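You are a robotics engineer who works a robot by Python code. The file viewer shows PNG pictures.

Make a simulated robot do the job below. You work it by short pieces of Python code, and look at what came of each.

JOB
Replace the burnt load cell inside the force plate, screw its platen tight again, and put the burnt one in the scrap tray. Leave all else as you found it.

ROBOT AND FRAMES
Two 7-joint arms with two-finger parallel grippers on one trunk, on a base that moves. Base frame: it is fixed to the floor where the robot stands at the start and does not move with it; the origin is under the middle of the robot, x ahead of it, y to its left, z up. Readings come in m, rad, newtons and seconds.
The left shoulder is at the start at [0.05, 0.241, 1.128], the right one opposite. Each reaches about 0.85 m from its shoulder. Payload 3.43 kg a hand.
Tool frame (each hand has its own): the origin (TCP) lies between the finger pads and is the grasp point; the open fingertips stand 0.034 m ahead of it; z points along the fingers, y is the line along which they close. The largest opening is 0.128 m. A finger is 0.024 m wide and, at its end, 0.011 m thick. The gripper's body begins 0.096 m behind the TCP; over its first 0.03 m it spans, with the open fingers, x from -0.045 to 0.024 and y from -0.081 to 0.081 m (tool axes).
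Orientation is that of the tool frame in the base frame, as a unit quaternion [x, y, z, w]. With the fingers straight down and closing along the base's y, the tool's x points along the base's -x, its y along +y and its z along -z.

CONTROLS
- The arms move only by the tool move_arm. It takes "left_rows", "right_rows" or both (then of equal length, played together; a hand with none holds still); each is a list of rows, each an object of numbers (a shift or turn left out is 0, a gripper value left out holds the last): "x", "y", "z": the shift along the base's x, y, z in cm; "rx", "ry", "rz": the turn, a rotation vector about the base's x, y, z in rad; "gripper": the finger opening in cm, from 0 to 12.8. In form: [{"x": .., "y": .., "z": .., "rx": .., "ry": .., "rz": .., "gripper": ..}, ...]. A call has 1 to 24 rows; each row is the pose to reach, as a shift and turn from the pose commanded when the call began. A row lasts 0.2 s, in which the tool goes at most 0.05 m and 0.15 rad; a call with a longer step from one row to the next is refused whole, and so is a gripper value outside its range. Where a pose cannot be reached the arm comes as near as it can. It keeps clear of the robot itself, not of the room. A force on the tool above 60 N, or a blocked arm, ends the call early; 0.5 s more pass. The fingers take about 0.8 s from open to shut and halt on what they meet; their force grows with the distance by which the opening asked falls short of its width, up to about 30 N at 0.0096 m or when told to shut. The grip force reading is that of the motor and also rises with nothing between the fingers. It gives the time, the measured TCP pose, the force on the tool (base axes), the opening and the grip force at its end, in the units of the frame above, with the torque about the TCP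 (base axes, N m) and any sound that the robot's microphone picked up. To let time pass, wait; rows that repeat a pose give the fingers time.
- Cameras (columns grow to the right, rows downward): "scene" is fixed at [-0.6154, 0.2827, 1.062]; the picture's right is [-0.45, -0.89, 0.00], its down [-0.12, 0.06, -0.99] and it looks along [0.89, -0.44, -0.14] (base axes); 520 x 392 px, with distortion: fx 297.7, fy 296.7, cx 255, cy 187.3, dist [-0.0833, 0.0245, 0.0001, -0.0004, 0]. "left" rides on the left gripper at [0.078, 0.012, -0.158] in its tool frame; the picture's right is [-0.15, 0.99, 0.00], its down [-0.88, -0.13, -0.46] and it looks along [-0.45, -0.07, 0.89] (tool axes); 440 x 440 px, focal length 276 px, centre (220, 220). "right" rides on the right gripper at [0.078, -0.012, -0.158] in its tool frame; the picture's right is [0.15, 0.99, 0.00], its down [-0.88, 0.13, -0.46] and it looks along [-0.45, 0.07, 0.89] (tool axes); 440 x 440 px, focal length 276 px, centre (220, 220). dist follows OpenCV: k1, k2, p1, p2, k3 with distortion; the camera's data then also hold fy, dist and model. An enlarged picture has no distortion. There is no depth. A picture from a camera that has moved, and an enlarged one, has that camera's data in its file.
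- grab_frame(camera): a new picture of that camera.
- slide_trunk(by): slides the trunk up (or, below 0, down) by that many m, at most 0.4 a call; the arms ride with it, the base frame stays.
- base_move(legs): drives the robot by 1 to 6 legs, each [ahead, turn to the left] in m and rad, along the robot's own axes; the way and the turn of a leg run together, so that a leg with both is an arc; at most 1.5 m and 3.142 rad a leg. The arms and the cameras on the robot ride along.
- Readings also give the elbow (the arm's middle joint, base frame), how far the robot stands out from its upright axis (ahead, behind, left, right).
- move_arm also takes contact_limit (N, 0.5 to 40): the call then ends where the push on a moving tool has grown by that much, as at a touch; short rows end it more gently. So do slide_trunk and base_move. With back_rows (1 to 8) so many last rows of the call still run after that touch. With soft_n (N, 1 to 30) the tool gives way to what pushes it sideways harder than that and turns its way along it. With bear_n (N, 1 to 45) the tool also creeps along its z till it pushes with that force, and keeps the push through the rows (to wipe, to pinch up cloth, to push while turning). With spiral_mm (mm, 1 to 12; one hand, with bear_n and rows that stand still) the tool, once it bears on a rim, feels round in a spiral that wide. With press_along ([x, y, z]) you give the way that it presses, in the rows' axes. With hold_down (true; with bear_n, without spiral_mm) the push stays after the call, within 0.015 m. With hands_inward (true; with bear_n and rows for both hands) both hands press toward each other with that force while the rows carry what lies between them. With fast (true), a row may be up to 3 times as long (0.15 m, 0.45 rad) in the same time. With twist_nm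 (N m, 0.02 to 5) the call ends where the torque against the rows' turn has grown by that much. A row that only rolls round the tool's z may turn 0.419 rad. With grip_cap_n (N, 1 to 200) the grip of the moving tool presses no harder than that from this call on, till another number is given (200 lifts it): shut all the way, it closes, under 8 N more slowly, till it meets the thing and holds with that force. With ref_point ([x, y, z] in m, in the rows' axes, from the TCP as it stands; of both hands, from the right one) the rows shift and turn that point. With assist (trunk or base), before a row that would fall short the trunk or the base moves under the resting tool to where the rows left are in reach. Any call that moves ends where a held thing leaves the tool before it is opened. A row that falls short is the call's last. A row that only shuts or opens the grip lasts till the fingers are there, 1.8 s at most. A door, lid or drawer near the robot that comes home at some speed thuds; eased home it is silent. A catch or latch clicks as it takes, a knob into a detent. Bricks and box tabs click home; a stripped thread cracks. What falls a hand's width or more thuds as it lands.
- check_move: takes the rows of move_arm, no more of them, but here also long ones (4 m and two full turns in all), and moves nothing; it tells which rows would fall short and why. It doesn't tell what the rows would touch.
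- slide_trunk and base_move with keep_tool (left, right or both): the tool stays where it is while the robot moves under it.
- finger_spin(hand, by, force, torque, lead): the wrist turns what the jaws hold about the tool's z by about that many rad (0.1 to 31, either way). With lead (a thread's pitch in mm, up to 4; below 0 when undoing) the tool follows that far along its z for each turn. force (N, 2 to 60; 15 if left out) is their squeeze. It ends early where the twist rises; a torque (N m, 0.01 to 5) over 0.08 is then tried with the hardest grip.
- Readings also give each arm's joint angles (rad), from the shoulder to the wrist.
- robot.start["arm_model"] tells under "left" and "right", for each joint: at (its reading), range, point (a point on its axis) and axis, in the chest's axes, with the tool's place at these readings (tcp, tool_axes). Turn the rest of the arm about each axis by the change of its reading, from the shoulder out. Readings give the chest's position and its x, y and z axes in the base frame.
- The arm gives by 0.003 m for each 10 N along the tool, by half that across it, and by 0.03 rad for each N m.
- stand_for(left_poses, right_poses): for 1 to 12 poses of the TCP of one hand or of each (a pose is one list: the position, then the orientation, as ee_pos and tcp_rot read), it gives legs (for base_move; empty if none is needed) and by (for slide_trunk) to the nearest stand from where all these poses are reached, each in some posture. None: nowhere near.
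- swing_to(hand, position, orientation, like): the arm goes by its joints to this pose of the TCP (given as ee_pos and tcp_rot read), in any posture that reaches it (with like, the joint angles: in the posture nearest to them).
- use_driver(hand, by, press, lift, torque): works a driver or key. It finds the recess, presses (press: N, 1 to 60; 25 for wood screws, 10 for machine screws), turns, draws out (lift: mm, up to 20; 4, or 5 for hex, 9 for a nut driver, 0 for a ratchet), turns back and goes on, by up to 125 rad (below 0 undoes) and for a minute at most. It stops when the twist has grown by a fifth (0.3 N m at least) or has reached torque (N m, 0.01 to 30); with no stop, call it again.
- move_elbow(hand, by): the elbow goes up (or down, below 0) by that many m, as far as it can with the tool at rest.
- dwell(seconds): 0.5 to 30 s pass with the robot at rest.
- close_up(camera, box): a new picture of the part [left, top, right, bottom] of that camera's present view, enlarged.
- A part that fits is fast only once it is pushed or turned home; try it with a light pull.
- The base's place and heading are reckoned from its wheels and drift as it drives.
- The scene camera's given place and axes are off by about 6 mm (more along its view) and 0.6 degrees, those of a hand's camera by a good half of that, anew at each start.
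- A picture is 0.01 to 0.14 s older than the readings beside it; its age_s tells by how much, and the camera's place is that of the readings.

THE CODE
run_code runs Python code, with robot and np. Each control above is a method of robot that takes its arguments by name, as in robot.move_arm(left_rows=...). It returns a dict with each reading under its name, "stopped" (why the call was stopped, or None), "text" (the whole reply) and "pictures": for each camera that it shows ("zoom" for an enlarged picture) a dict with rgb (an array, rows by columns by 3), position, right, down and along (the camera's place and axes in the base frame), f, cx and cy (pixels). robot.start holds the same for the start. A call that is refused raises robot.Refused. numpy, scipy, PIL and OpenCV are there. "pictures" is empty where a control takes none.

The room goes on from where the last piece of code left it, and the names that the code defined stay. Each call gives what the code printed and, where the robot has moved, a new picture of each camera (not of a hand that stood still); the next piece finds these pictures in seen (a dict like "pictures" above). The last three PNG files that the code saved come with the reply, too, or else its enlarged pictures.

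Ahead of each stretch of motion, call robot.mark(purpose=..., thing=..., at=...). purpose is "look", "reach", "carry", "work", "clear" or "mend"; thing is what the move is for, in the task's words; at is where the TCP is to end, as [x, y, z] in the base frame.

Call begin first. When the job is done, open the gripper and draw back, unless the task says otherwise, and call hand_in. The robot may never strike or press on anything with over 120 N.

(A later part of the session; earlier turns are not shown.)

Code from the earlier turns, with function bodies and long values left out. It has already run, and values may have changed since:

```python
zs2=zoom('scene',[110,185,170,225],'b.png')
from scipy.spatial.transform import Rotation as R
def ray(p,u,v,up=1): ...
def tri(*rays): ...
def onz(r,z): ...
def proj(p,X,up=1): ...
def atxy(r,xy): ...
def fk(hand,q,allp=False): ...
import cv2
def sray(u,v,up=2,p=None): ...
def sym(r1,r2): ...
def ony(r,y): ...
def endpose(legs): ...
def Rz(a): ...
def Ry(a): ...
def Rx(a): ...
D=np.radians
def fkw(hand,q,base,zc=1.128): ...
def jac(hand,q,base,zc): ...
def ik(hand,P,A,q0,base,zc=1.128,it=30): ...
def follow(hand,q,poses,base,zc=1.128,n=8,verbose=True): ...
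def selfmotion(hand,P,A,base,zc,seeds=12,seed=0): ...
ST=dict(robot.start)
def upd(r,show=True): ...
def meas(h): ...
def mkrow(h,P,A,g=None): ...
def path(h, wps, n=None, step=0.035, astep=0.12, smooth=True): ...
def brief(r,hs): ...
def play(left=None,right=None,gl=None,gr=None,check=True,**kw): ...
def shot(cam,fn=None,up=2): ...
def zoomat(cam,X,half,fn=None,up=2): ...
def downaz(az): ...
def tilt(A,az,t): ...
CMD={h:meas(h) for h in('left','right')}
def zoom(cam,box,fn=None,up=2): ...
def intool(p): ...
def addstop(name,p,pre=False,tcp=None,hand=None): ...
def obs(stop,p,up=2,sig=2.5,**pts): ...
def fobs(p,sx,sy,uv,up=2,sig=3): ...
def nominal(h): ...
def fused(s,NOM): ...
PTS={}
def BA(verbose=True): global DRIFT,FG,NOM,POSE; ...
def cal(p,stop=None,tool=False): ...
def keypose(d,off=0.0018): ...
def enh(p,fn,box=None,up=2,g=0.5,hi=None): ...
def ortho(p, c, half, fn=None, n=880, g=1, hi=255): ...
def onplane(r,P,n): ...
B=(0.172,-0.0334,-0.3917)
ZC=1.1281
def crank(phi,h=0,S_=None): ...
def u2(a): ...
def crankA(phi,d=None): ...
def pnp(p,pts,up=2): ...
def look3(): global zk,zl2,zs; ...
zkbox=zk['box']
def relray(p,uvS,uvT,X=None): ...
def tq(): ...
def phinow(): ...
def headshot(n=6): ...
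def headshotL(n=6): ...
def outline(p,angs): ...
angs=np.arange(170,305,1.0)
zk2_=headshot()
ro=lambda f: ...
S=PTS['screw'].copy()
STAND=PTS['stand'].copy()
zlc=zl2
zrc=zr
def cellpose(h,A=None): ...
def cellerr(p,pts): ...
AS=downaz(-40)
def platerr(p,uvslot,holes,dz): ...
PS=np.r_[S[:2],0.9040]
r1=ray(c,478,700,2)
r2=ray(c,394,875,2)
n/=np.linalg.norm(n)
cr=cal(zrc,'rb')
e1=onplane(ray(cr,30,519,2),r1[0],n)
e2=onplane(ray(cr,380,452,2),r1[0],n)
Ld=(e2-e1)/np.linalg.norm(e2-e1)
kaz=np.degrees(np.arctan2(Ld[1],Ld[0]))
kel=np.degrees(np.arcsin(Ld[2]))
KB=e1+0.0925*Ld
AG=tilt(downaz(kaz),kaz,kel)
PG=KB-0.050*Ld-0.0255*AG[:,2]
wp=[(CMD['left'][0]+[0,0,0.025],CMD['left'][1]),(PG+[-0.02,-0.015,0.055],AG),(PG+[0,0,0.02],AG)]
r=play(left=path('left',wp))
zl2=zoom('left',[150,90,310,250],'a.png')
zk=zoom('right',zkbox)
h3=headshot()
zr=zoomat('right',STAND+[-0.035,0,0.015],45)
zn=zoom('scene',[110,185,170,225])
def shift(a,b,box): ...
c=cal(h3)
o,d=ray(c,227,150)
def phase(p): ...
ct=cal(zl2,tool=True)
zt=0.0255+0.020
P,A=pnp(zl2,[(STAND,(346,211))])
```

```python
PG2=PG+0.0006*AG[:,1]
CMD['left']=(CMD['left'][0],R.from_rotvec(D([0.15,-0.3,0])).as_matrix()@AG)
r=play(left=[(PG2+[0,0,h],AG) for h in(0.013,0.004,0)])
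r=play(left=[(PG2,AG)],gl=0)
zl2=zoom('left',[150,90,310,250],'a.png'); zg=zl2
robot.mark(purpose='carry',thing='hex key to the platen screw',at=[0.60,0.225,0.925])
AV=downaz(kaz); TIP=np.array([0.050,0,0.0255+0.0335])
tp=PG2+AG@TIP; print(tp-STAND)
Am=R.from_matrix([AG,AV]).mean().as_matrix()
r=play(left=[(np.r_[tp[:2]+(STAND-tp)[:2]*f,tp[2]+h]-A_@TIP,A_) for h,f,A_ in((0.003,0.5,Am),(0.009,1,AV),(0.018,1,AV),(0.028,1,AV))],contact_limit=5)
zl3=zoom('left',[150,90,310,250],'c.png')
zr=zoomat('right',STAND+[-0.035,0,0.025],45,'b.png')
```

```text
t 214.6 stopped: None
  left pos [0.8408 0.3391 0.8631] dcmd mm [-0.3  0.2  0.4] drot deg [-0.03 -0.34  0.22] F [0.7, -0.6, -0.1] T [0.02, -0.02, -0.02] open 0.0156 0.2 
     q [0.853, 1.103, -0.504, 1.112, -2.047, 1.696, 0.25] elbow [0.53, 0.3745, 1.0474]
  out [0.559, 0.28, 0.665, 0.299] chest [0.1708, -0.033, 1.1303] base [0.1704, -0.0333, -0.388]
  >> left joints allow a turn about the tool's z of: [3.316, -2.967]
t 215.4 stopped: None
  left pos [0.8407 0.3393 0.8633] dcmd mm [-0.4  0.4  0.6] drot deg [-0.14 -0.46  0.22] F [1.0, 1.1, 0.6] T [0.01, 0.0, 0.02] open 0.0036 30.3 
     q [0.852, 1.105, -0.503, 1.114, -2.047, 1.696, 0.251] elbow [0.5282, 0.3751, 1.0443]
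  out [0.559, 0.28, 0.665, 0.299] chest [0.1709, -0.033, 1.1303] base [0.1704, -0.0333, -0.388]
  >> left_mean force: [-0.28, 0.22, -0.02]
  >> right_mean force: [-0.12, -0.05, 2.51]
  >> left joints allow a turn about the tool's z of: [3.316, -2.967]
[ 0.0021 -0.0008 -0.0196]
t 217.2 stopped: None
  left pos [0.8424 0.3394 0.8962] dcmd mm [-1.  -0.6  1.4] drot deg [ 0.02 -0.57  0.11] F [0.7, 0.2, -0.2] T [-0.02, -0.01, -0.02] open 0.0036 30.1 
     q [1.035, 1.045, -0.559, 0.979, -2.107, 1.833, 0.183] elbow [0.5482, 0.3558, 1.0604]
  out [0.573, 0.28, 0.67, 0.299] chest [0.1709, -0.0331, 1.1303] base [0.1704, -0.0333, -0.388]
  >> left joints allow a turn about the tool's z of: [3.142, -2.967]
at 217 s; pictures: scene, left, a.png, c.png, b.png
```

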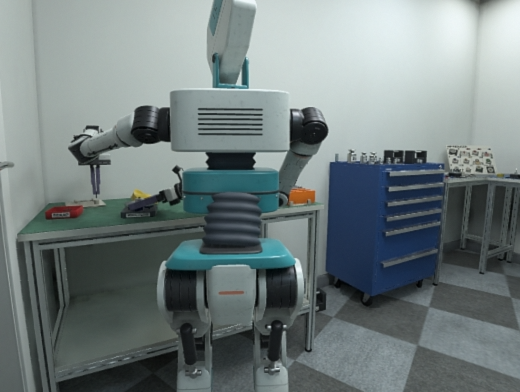

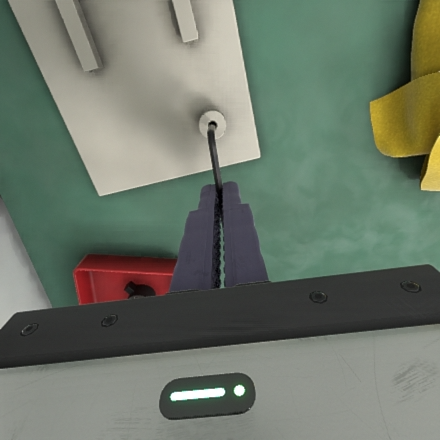

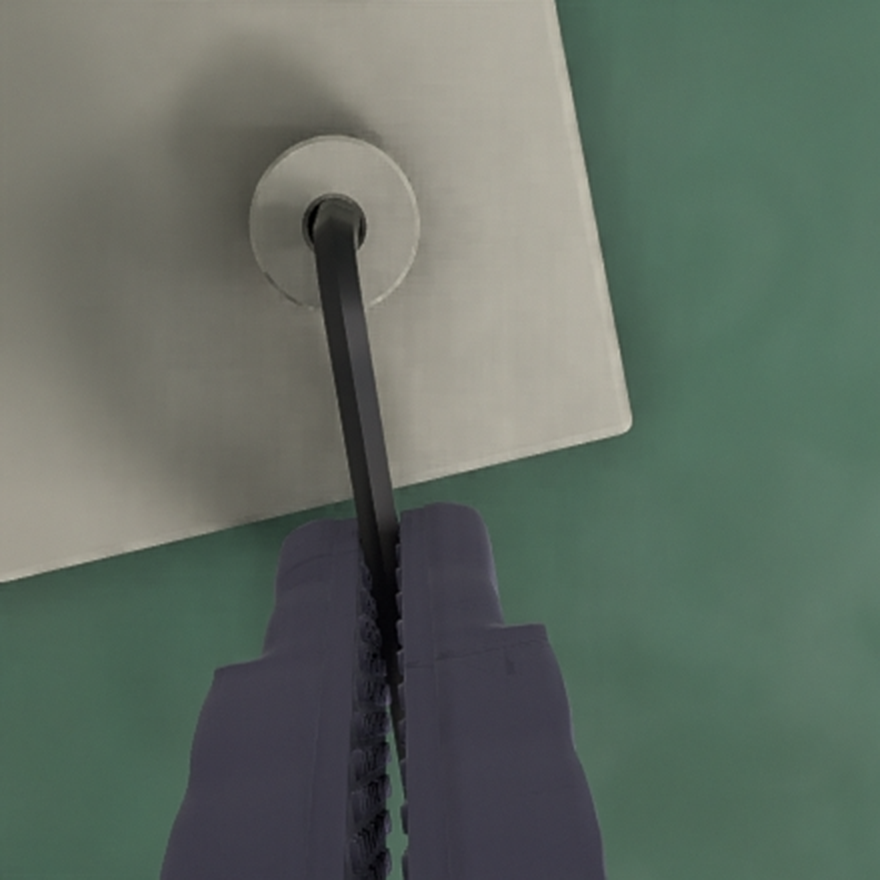

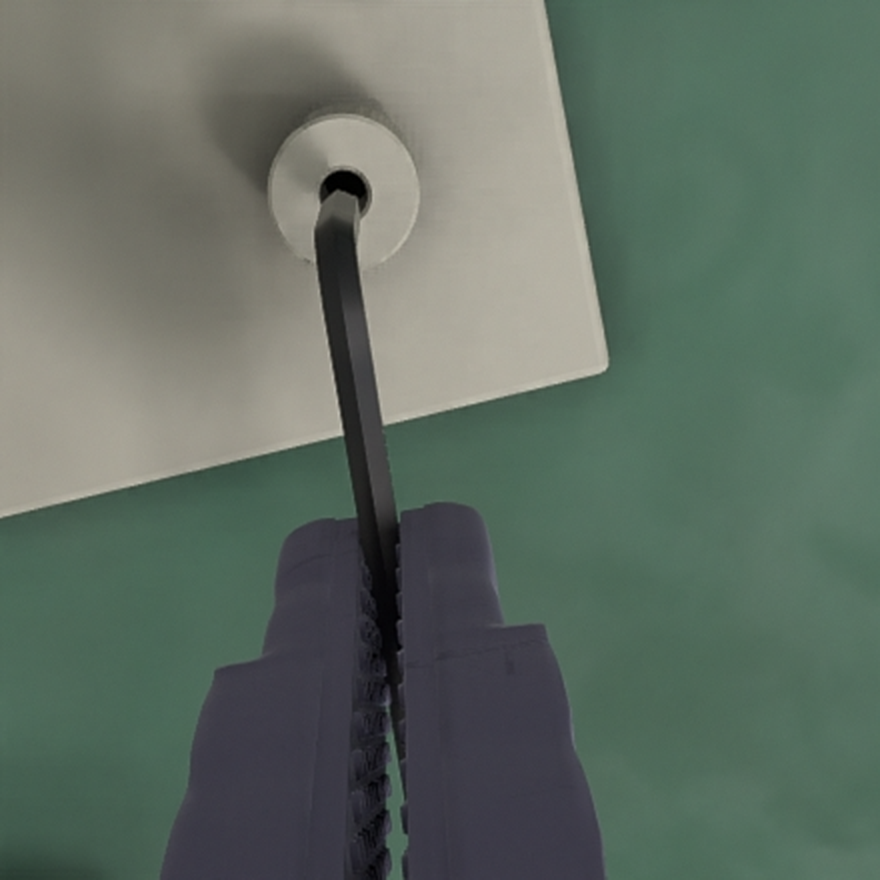

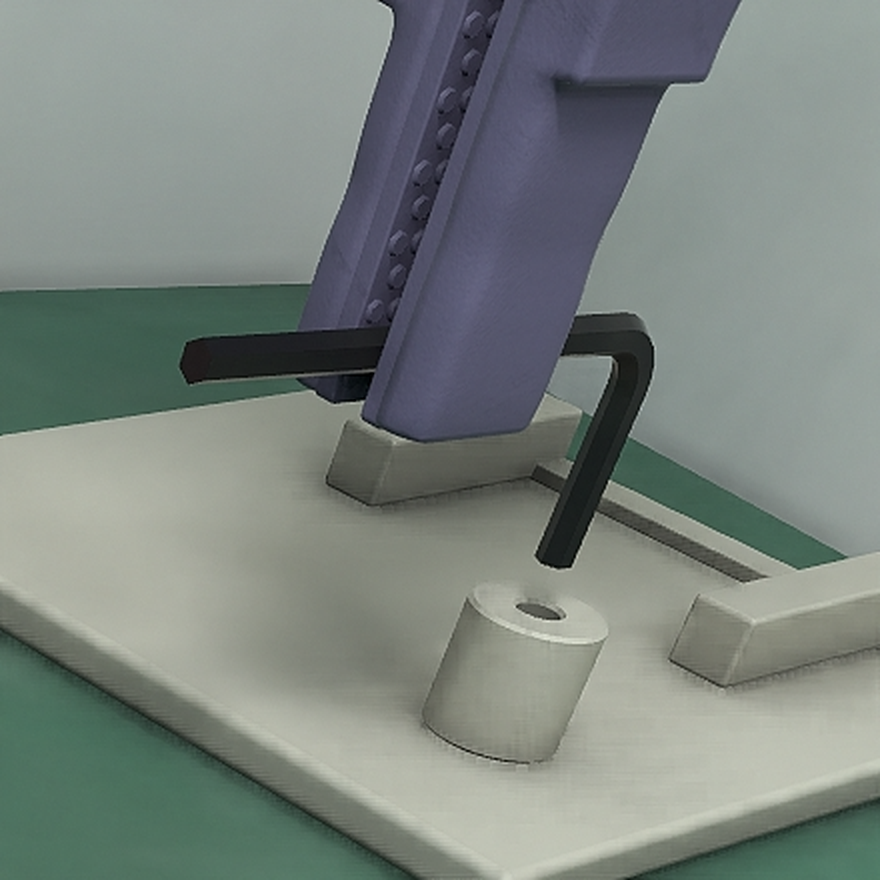

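```python
P,A=pnp(zl3,[(STAND,(345,192))]); ct=cal(zl3,tool=True); o,d=ray(ct,340,189,2); o=o-[0.00289,0,0]
tip,e=tri(relray(zr,(540,609),(554,560),STAND),(P+A@o,A@d)); TIP=A.T@(tip-P); print(TIP,e)
S=S-[0,0,0.0003]; DEL=1e-6; ROLL=0.0
CMD['left']=(CMD['left'][0]+0.5*(P-CMD['left'][0]),CMD['left'][1])
wp=[crank(175,0.04,STAND+[-0.02,-0.012,0]),crank(112,0.028,S+[0.012,0.008,0]),crank(107.9,0.012),crank(107.9,0.004)]
q=follow('left',ST['left_joint angles'],[('w',*w) for w in wp]+[('c',*crank(60))],B,ZC)
ps=path('left',wp)
r=play(left=ps)
zl2=zoom('left',[140,70,280,210],'a.png')
zk=zoom('right',zkbox); enh(zk,'b.png',hi=150,g=0.7)
zs=zoom('scene',[118,180,158,210],'c.png')
```

```text
[0.0476 0.0003 0.0611] [0.0001, 0.0001]
w q [ 1.05  1.1  -0.55  1.09 -2.06  1.93  0.09] elbow [0.543 0.367 1.068] maxy 0.367 err 0.0001 0.0
w q [ 0.59  1.77 -0.44  2.2  -1.34  1.6  -0.26] elbow [0.414 0.458 1.182] maxy 0.458 err 0.0 0.0
w q [ 0.58  1.78 -0.49  2.25 -1.37  1.54 -0.3 ] elbow [0.413 0.458 1.183] maxy 0.458 err 0.0 0.0
w q [ 0.57  1.78 -0.51  2.26 -1.39  1.52 -0.29] elbow [0.413 0.458 1.183] maxy 0.458 err 0.0 0.0
c q [ 0.57  1.56 -0.43  2.12 -1.5   1.7  -1.15] elbow [0.448 0.449 1.128] maxy 0.458 err 0.0002 0.0002
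t 220.3 stopped: None
  left pos [0.599  0.2227 0.9338] dcmd mm [-1.3 -0.7 -1.5] drot deg [-0.23 -0.12  0.08] F [-0.4, 0.1, -0.8] T [-0.01, -0.03, 0.0] open 0.0036 30.3 
     q [0.77, 1.73, -0.677, 2.258, -1.419, 1.571, -0.284] elbow [0.4144, 0.4584, 1.1649]
  out [0.4, 0.28, 0.615, 0.299] chest [0.1708, -0.033, 1.1294] base [0.1704, -0.0333, -0.388]
  >> left joints allow a turn about the tool's z of: [2.618, -3.316]
at 220 s; pictures: scene, left, a.png, b.png, c.png
```

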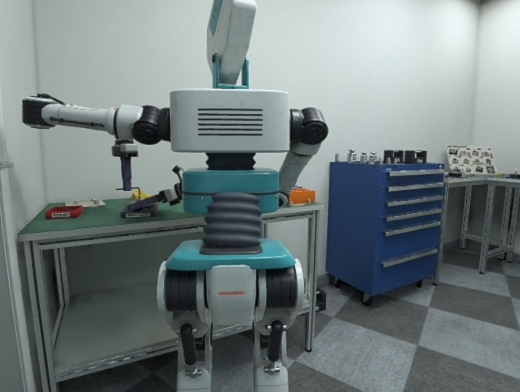

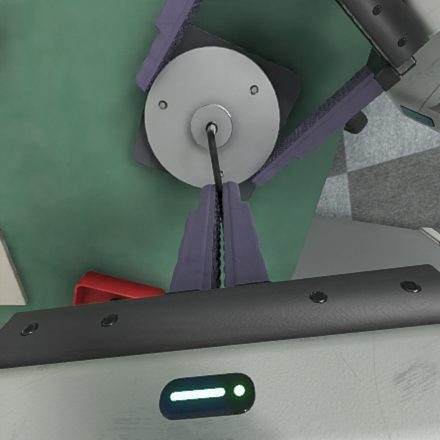

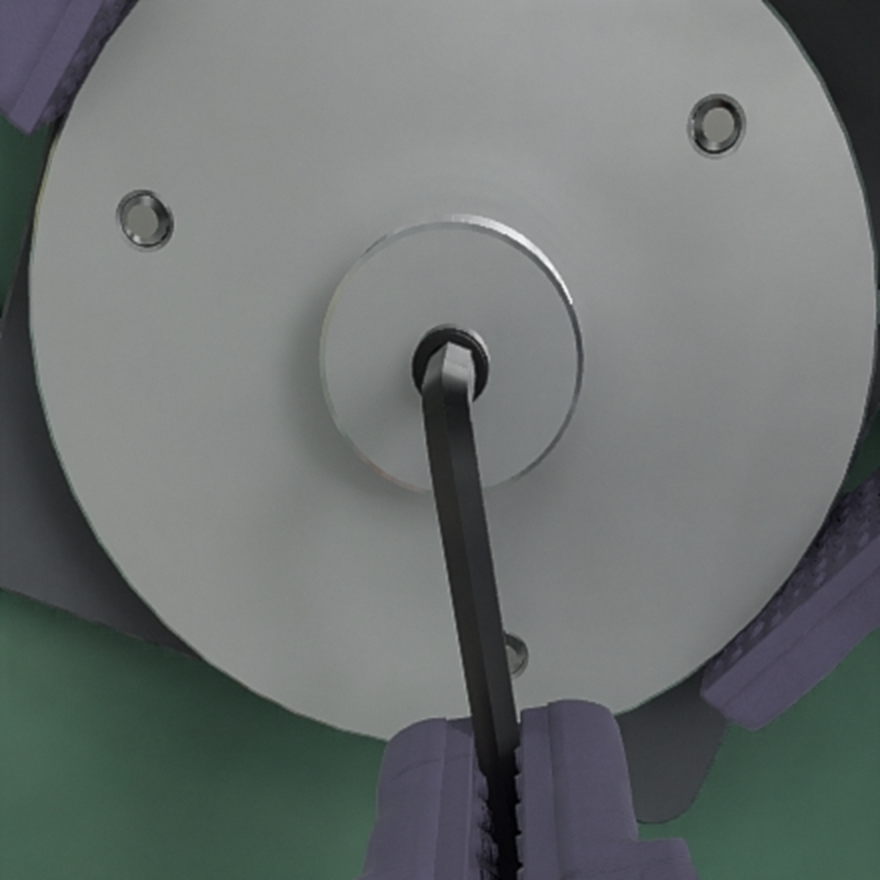

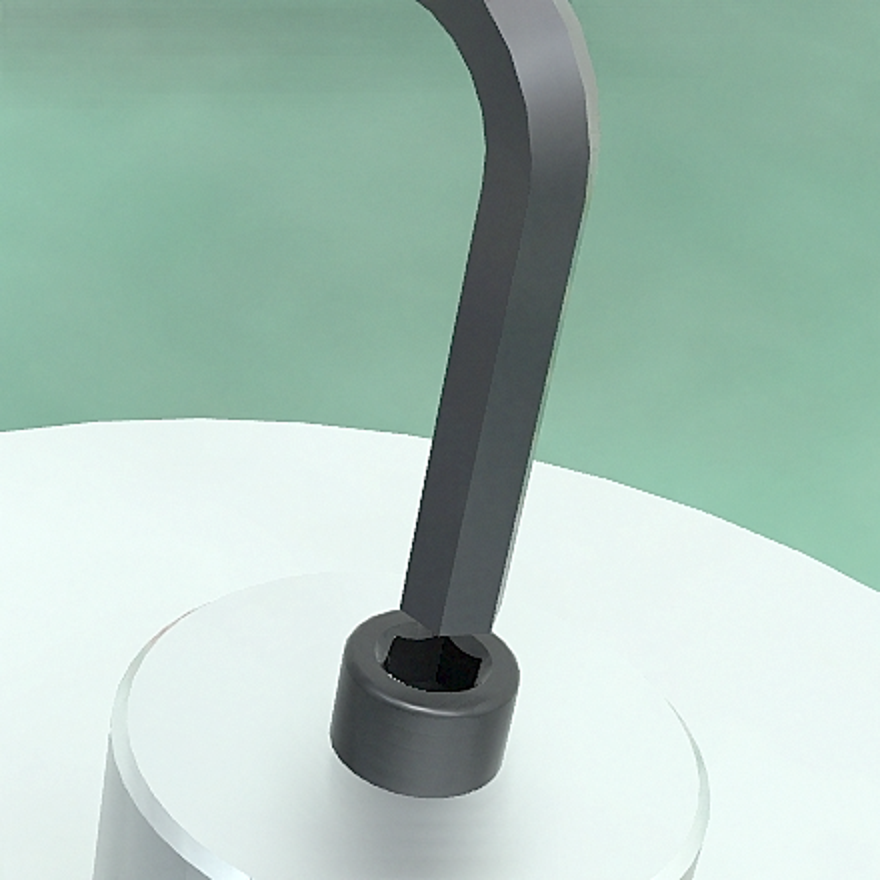

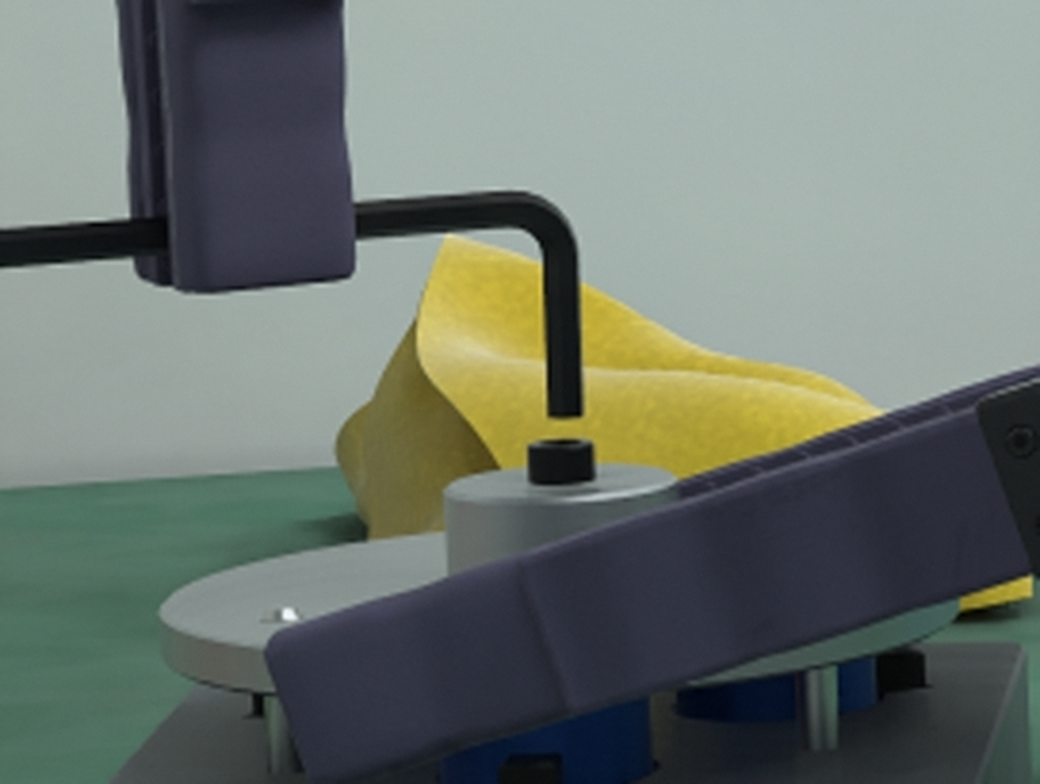

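```python
def tiperr(pins,uvv,uvS,uvT):
    P,A=pnp(zl2,[(PTS[n],uv) for n,uv in pins.items()]); o,d=ray(cal(zl2,tool=True),*uvv,2); o=o-[0.00289,0,0]
    tip,e=tri(relray(zk,uvS,uvT),(P+A@o,A@d)); print('tip-S',(tip-S)*1e3,e,'tool',A.T@(tip-P)); return tip-S,A.T@(tip-P)
e,T=tiperr(dict(pinB=(143,220),pinR=(718,125)),(449,341),(432,657),(452,609))
TIP=T
c0=CMD['left'][0]+CMD['left'][1]@TIP-S
CMD['left']=(CMD['left'][0]-c0+np.r_[0.7*e[:2],e[2]],CMD['left'][1])
r=play(left=[crank(107.9,0.002),crank(107.9,0.001)])
zl2=zoom('left',[140,70,280,210],'a.png')
zk=zoom('right',zkbox); enh(zk,'b.png',hi=150,g=0.7);
```

```text
tip-S [-0.2727 -1.2951  4.1456] [0.0, 0.0] tool [ 0.0477 -0.0001  0.0607]
t 221.0 stopped: None
  left pos [0.5999 0.223  0.9325] dcmd mm [-0.  -0.4  0.6] drot deg [-0.23 -0.12  0.17] F [-0.8, 0.6, -0.3] T [0.0, -0.01, 0.01] open 0.0036 30.6 
     q [0.764, 1.73, -0.684, 2.257, -1.426, 1.56, -0.284] elbow [0.4144, 0.4584, 1.1649]
  out [0.4, 0.28, 0.615, 0.299] chest [0.1709, -0.033, 1.1294] base [0.1704, -0.0333, -0.388]
  >> left joints allow a turn about the tool's z of: [2.618, -3.316]
at 221 s; pictures: scene, left, a.png, b.png
```

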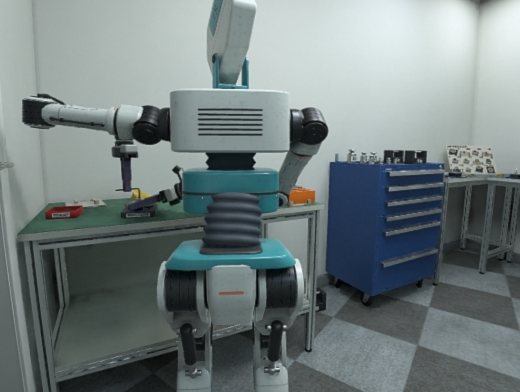

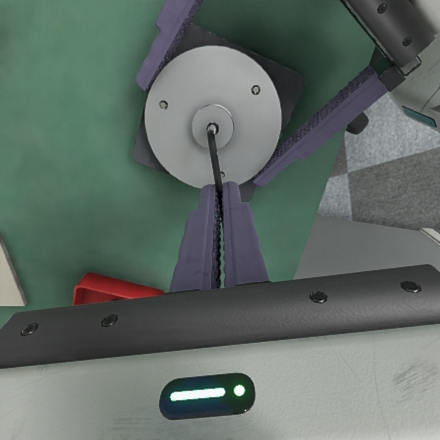

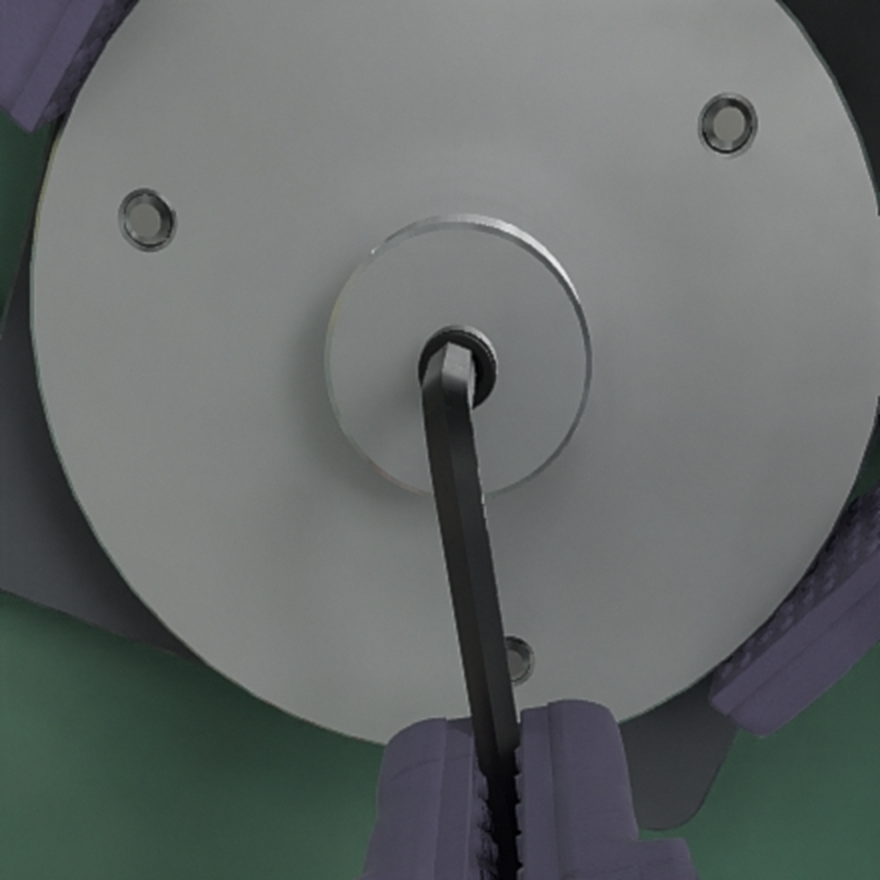

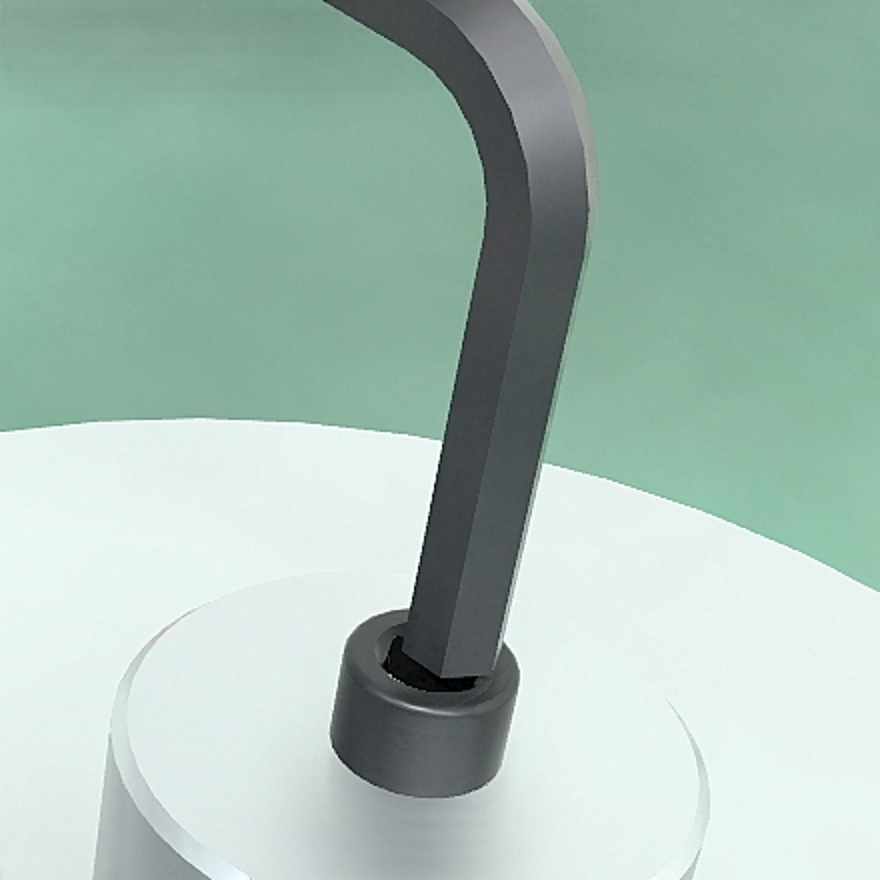

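```python
e,T=tiperr(dict(pinB=(146,220),pinR=(729,124)),(449,341),(432,657),(455.5,651))
CMD['left']=(crank(107.9,0)[0]+e,CMD['left'][1])
r=play(left=[crank(107.9,0.001)])
zl2=zoom('left',[140,70,280,210],'a.png')
zk=zoom('right',zkbox); enh(zk,'b.png',hi=150,g=0.7);
```

```text
tip-S [ 0.6692 -0.9187  0.9467] [0.0001, 0.0001] tool [ 0.0477 -0.0002  0.0612]
t 221.4 stopped: None
  left pos [0.5993 0.2218 0.931 ] dcmd mm [-0.6 -1.6 -0.9] drot deg [-0.23 -0.12  0.08] F [0.4, 0.7, 0.7] T [0.02, -0.01, 0.01] open 0.0036 29.7 
     q [0.764, 1.738, -0.689, 2.258, -1.422, 1.553, -0.29] elbow [0.4115, 0.4643, 1.1668]
  out [0.4, 0.28, 0.615, 0.299] chest [0.1708, -0.033, 1.1294] base [0.1704, -0.0333, -0.388]
  >> left joints allow a turn about the tool's z of: [2.618, -3.316]
at 221 s; pictures: scene, a.png, b.png
```

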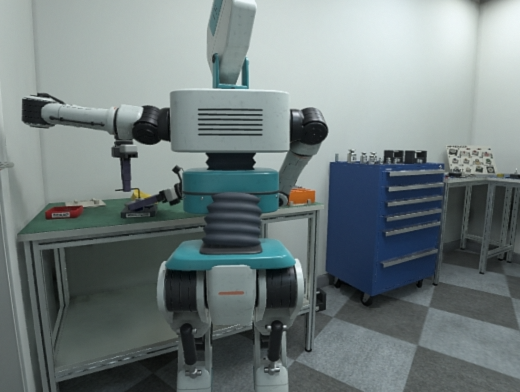

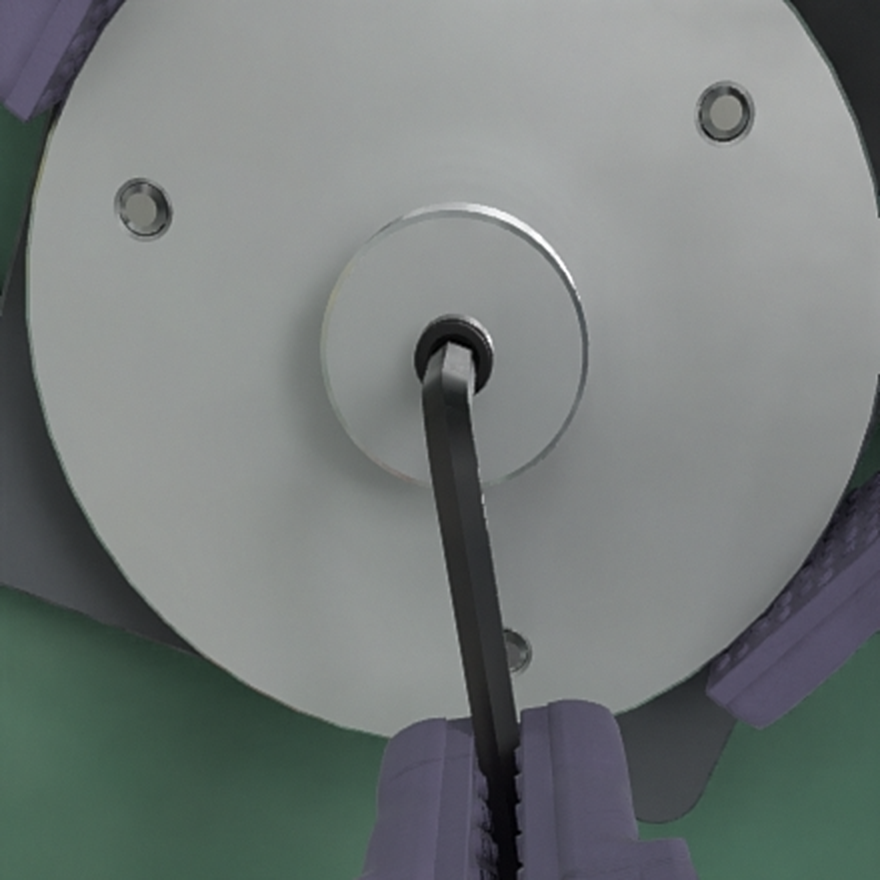

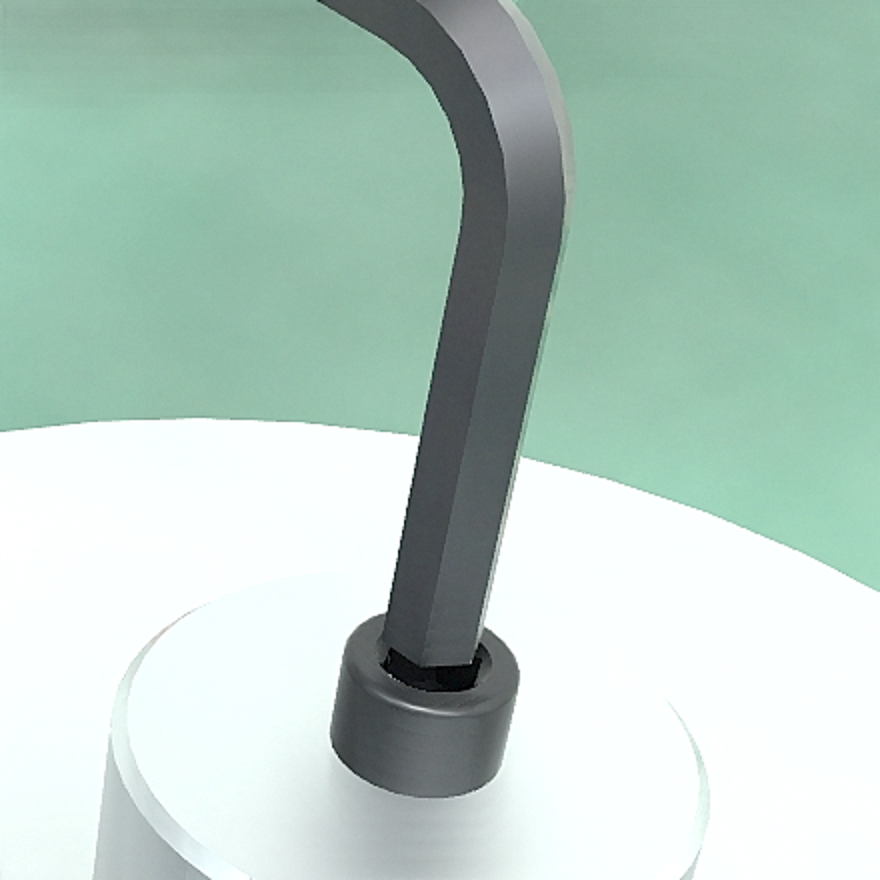

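```python
e,T=tiperr(dict(pinB=(141,209),pinR=(726,113)),(449,341),(432,657),(434,640.5))
assert np.hypot(*e[:2])<0.0008
CMD['left']=(crank(107.9,0)[0]+np.r_[0.7*e[:2],e[2]],CMD['left'][1])
robot.mark(purpose='work',thing='platen screw (tighten with hex key)',at=[float(v) for v in crank(90,-0.0033)[0]])
r=play(left=[crank(107.9,h) for h in(0.0005,-0.0001,-0.0007,-0.0013,-0.002,-0.0028,-0.0035,-0.0041)],contact_limit=3)
zl2=zoom('left',[140,70,280,210],'a.png')
zk=zoom('right',zkbox); enh(zk,'b.png',hi=150,g=0.7)
zs=zoom('scene',[118,180,158,210],'c.png')
```

```text
tip-S [0.0181 0.216  0.9651] [0.0, 0.0] tool [ 0.0478 -0.0001  0.0605]
t 223.3 stopped: None
  left pos [0.5999 0.223  0.9272] dcmd mm [-0.  -0.4  0.4] drot deg [-0.57 -0.01  0.08] F [-0.9, -1.7, 0.7] T [-0.13, 0.02, -0.08] open 0.0036 29.8 
     q [0.759, 1.742, -0.702, 2.257, -1.429, 1.532, -0.297] elbow [0.4133, 0.4616, 1.168]
  out [0.4, 0.28, 0.614, 0.299] chest [0.1708, -0.0332, 1.1294] base [0.1704, -0.0333, -0.388]
  >> left joints allow a turn about the tool's z of: [2.618, -3.316]
at 223 s; pictures: scene, left, a.png, b.png, c.png
```

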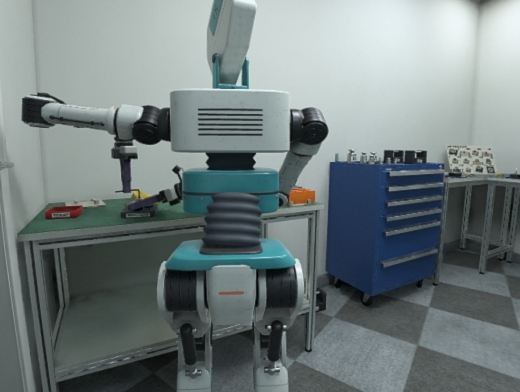

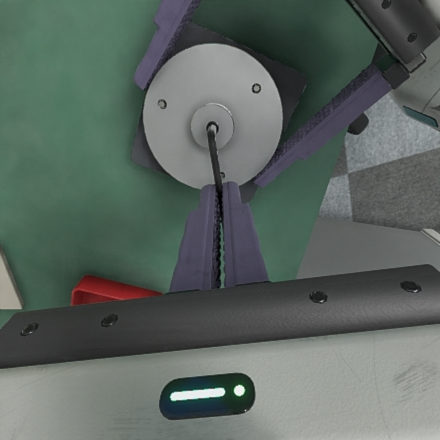

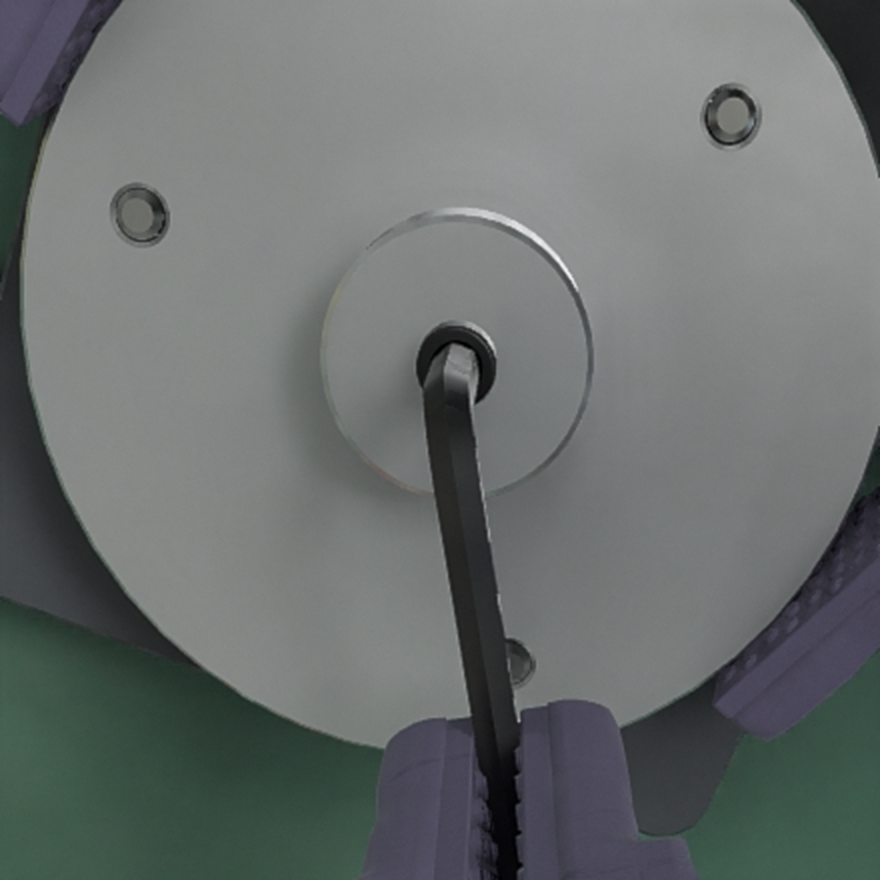

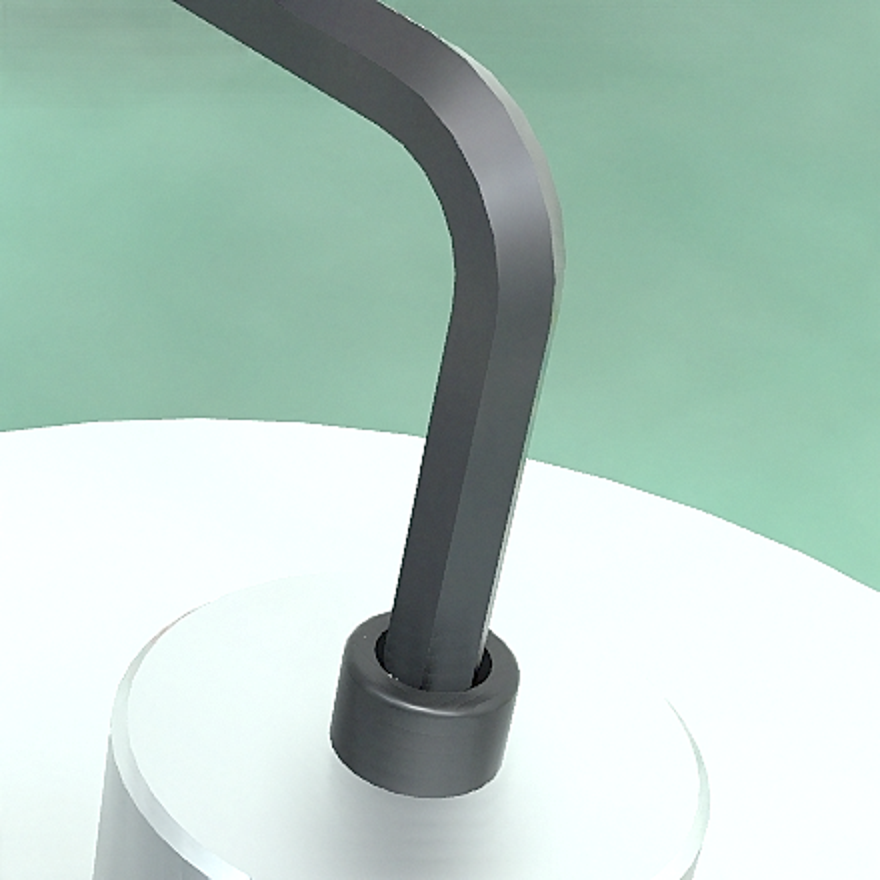

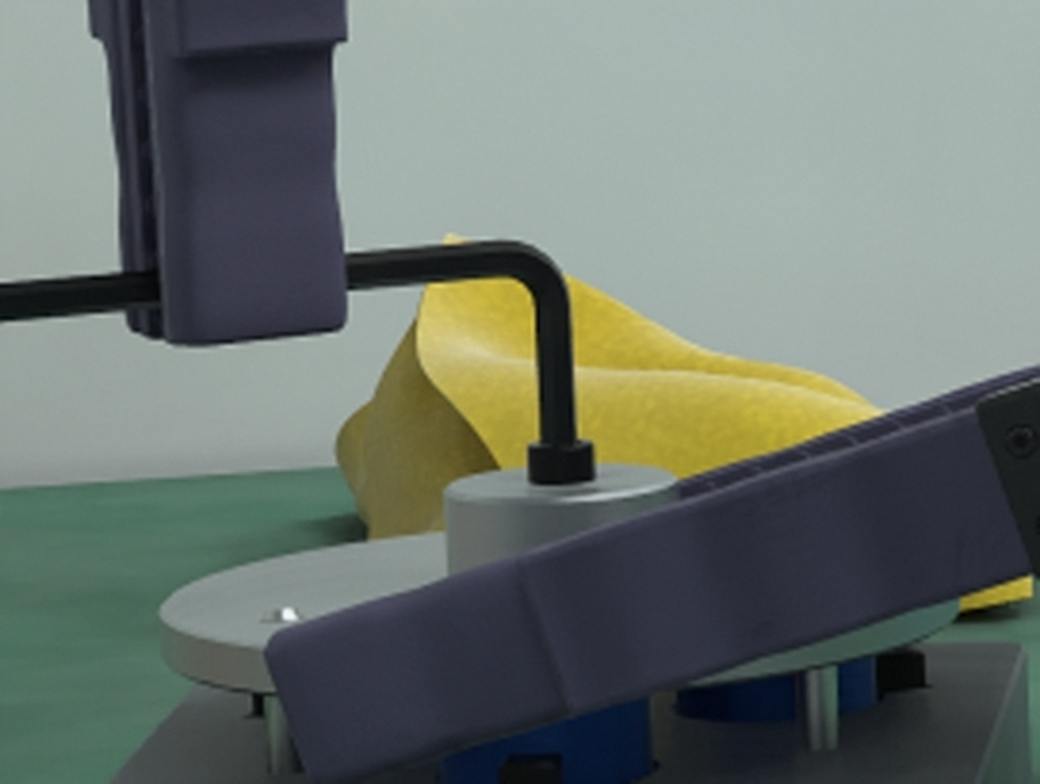

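```python
HD=-0.0039
CMD['left']=(CMD['left'][0]+[0.0001,0.0003,0],CMD['left'][1])
def tight(ps,**kw):
    global zl2,zk,zs
    r=play(left=[crank(p,HD) for p in ps],**kw); tq(); print('phi',phinow()%360,'facets',phase(headshot()))
    zl2=zoom('left',[140,70,280,210],'a.png')
    zk=zoom('right',zkbox); enh(zk,'b.png',hi=150,g=0.7)
    return r
r=tight([105,102,99.5,97])
```

```text
t 224.6 stopped: None
  left pos [0.6094 0.226  0.9267] dcmd mm [ 0.6  0.6 -0.3] drot deg [-0.72 -0.13  0.06] F [-0.3, -2.2, -0.7] T [-0.08, -0.04, 0.13] open 0.0036 30.3 
     q [0.756, 1.724, -0.696, 2.225, -1.438, 1.543, -0.504] elbow [0.4164, 0.459, 1.1667]
  out [0.4, 0.28, 0.614, 0.299] chest [0.1709, -0.0332, 1.1294] base [0.1704, -0.0333, -0.388]
  >> left joints allow a turn about the tool's z of: [2.443, -3.491]
    left F [-0.3 -2.2 -0.7] M about screw [ 0.01 -0.06  0.16]
    right F [-0.4  0.4  1. ] M about screw [ 0.01 -0.02 -0.01]
phi 97.05682891220567 facets (np.float64(9.4), np.float64(14.2))
at 225 s; pictures: scene, left, a.png, b.png
```

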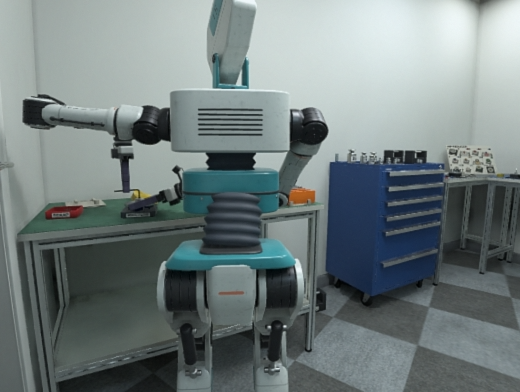

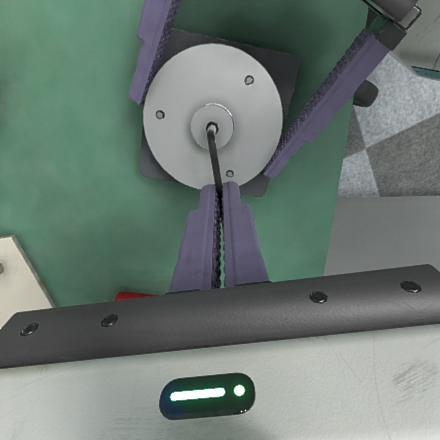

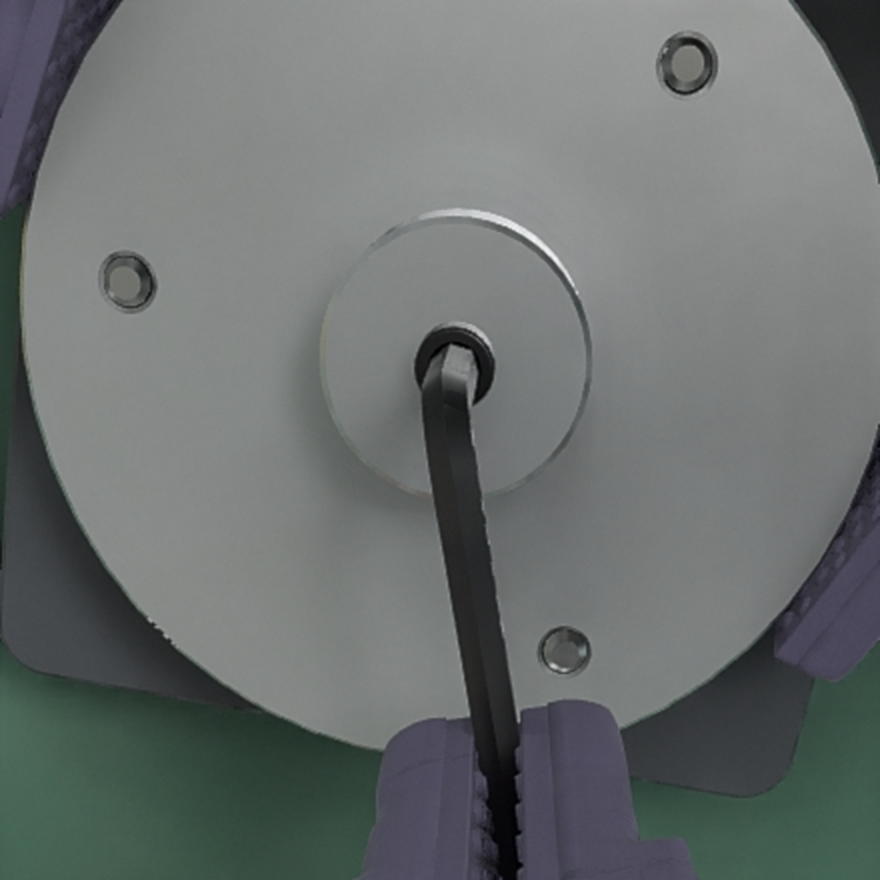

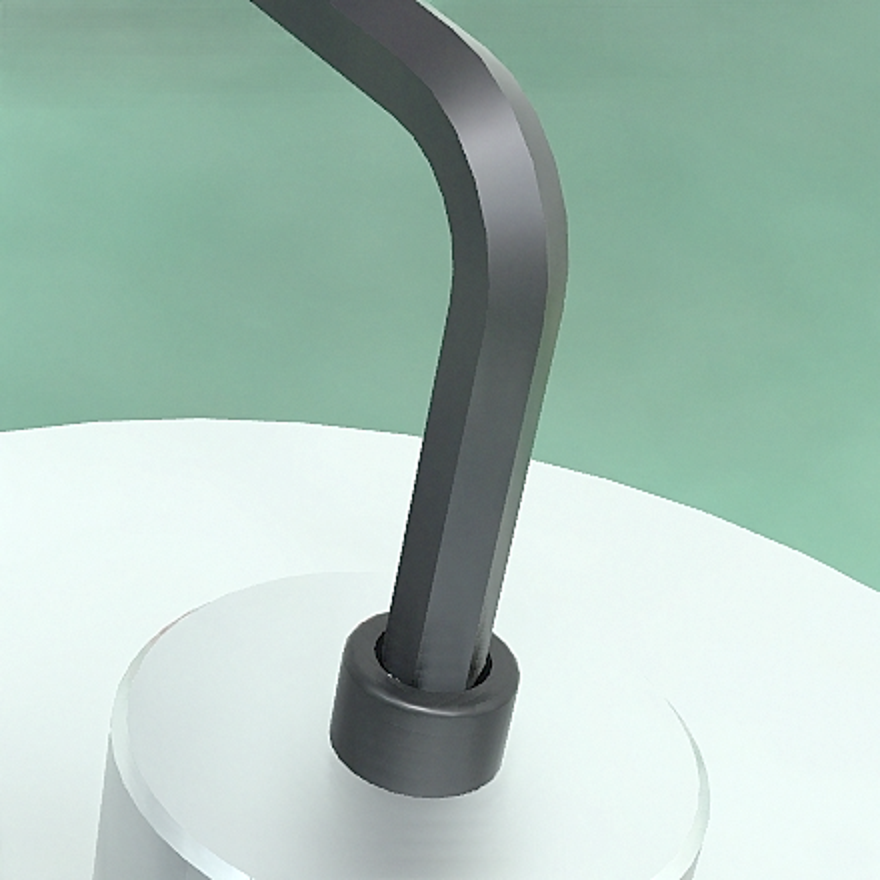

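```python
r=tight([94.5,91.5,89])
```

```text
t 225.4 stopped: None
  left pos [0.6145 0.2258 0.9264] dcmd mm [-0.9  0.1 -0.6] drot deg [-0.33 -0.16  0.68] F [-0.9, -2.8, -1.5] T [-0.18, -0.01, 0.11] open 0.0036 29.6 
     q [0.752, 1.695, -0.684, 2.201, -1.45, 1.569, -0.639] elbow [0.4209, 0.4584, 1.1586]
  out [0.4, 0.28, 0.615, 0.299] chest [0.1707, -0.0332, 1.1295] base [0.1704, -0.0333, -0.388]
  >> left joints allow a turn about the tool's z of: [2.269, -3.665]
    left F [-0.9 -2.8 -1.5] M about screw [-0.09 -0.06  0.15]
    right F [-1.1  0.6  2.6] M about screw [-0.03  0.05 -0.06]
phi 89.67629847507979 facets (np.float64(12.5), np.float64(7.0))
at 225 s; pictures: scene, left, a.png, b.png
```

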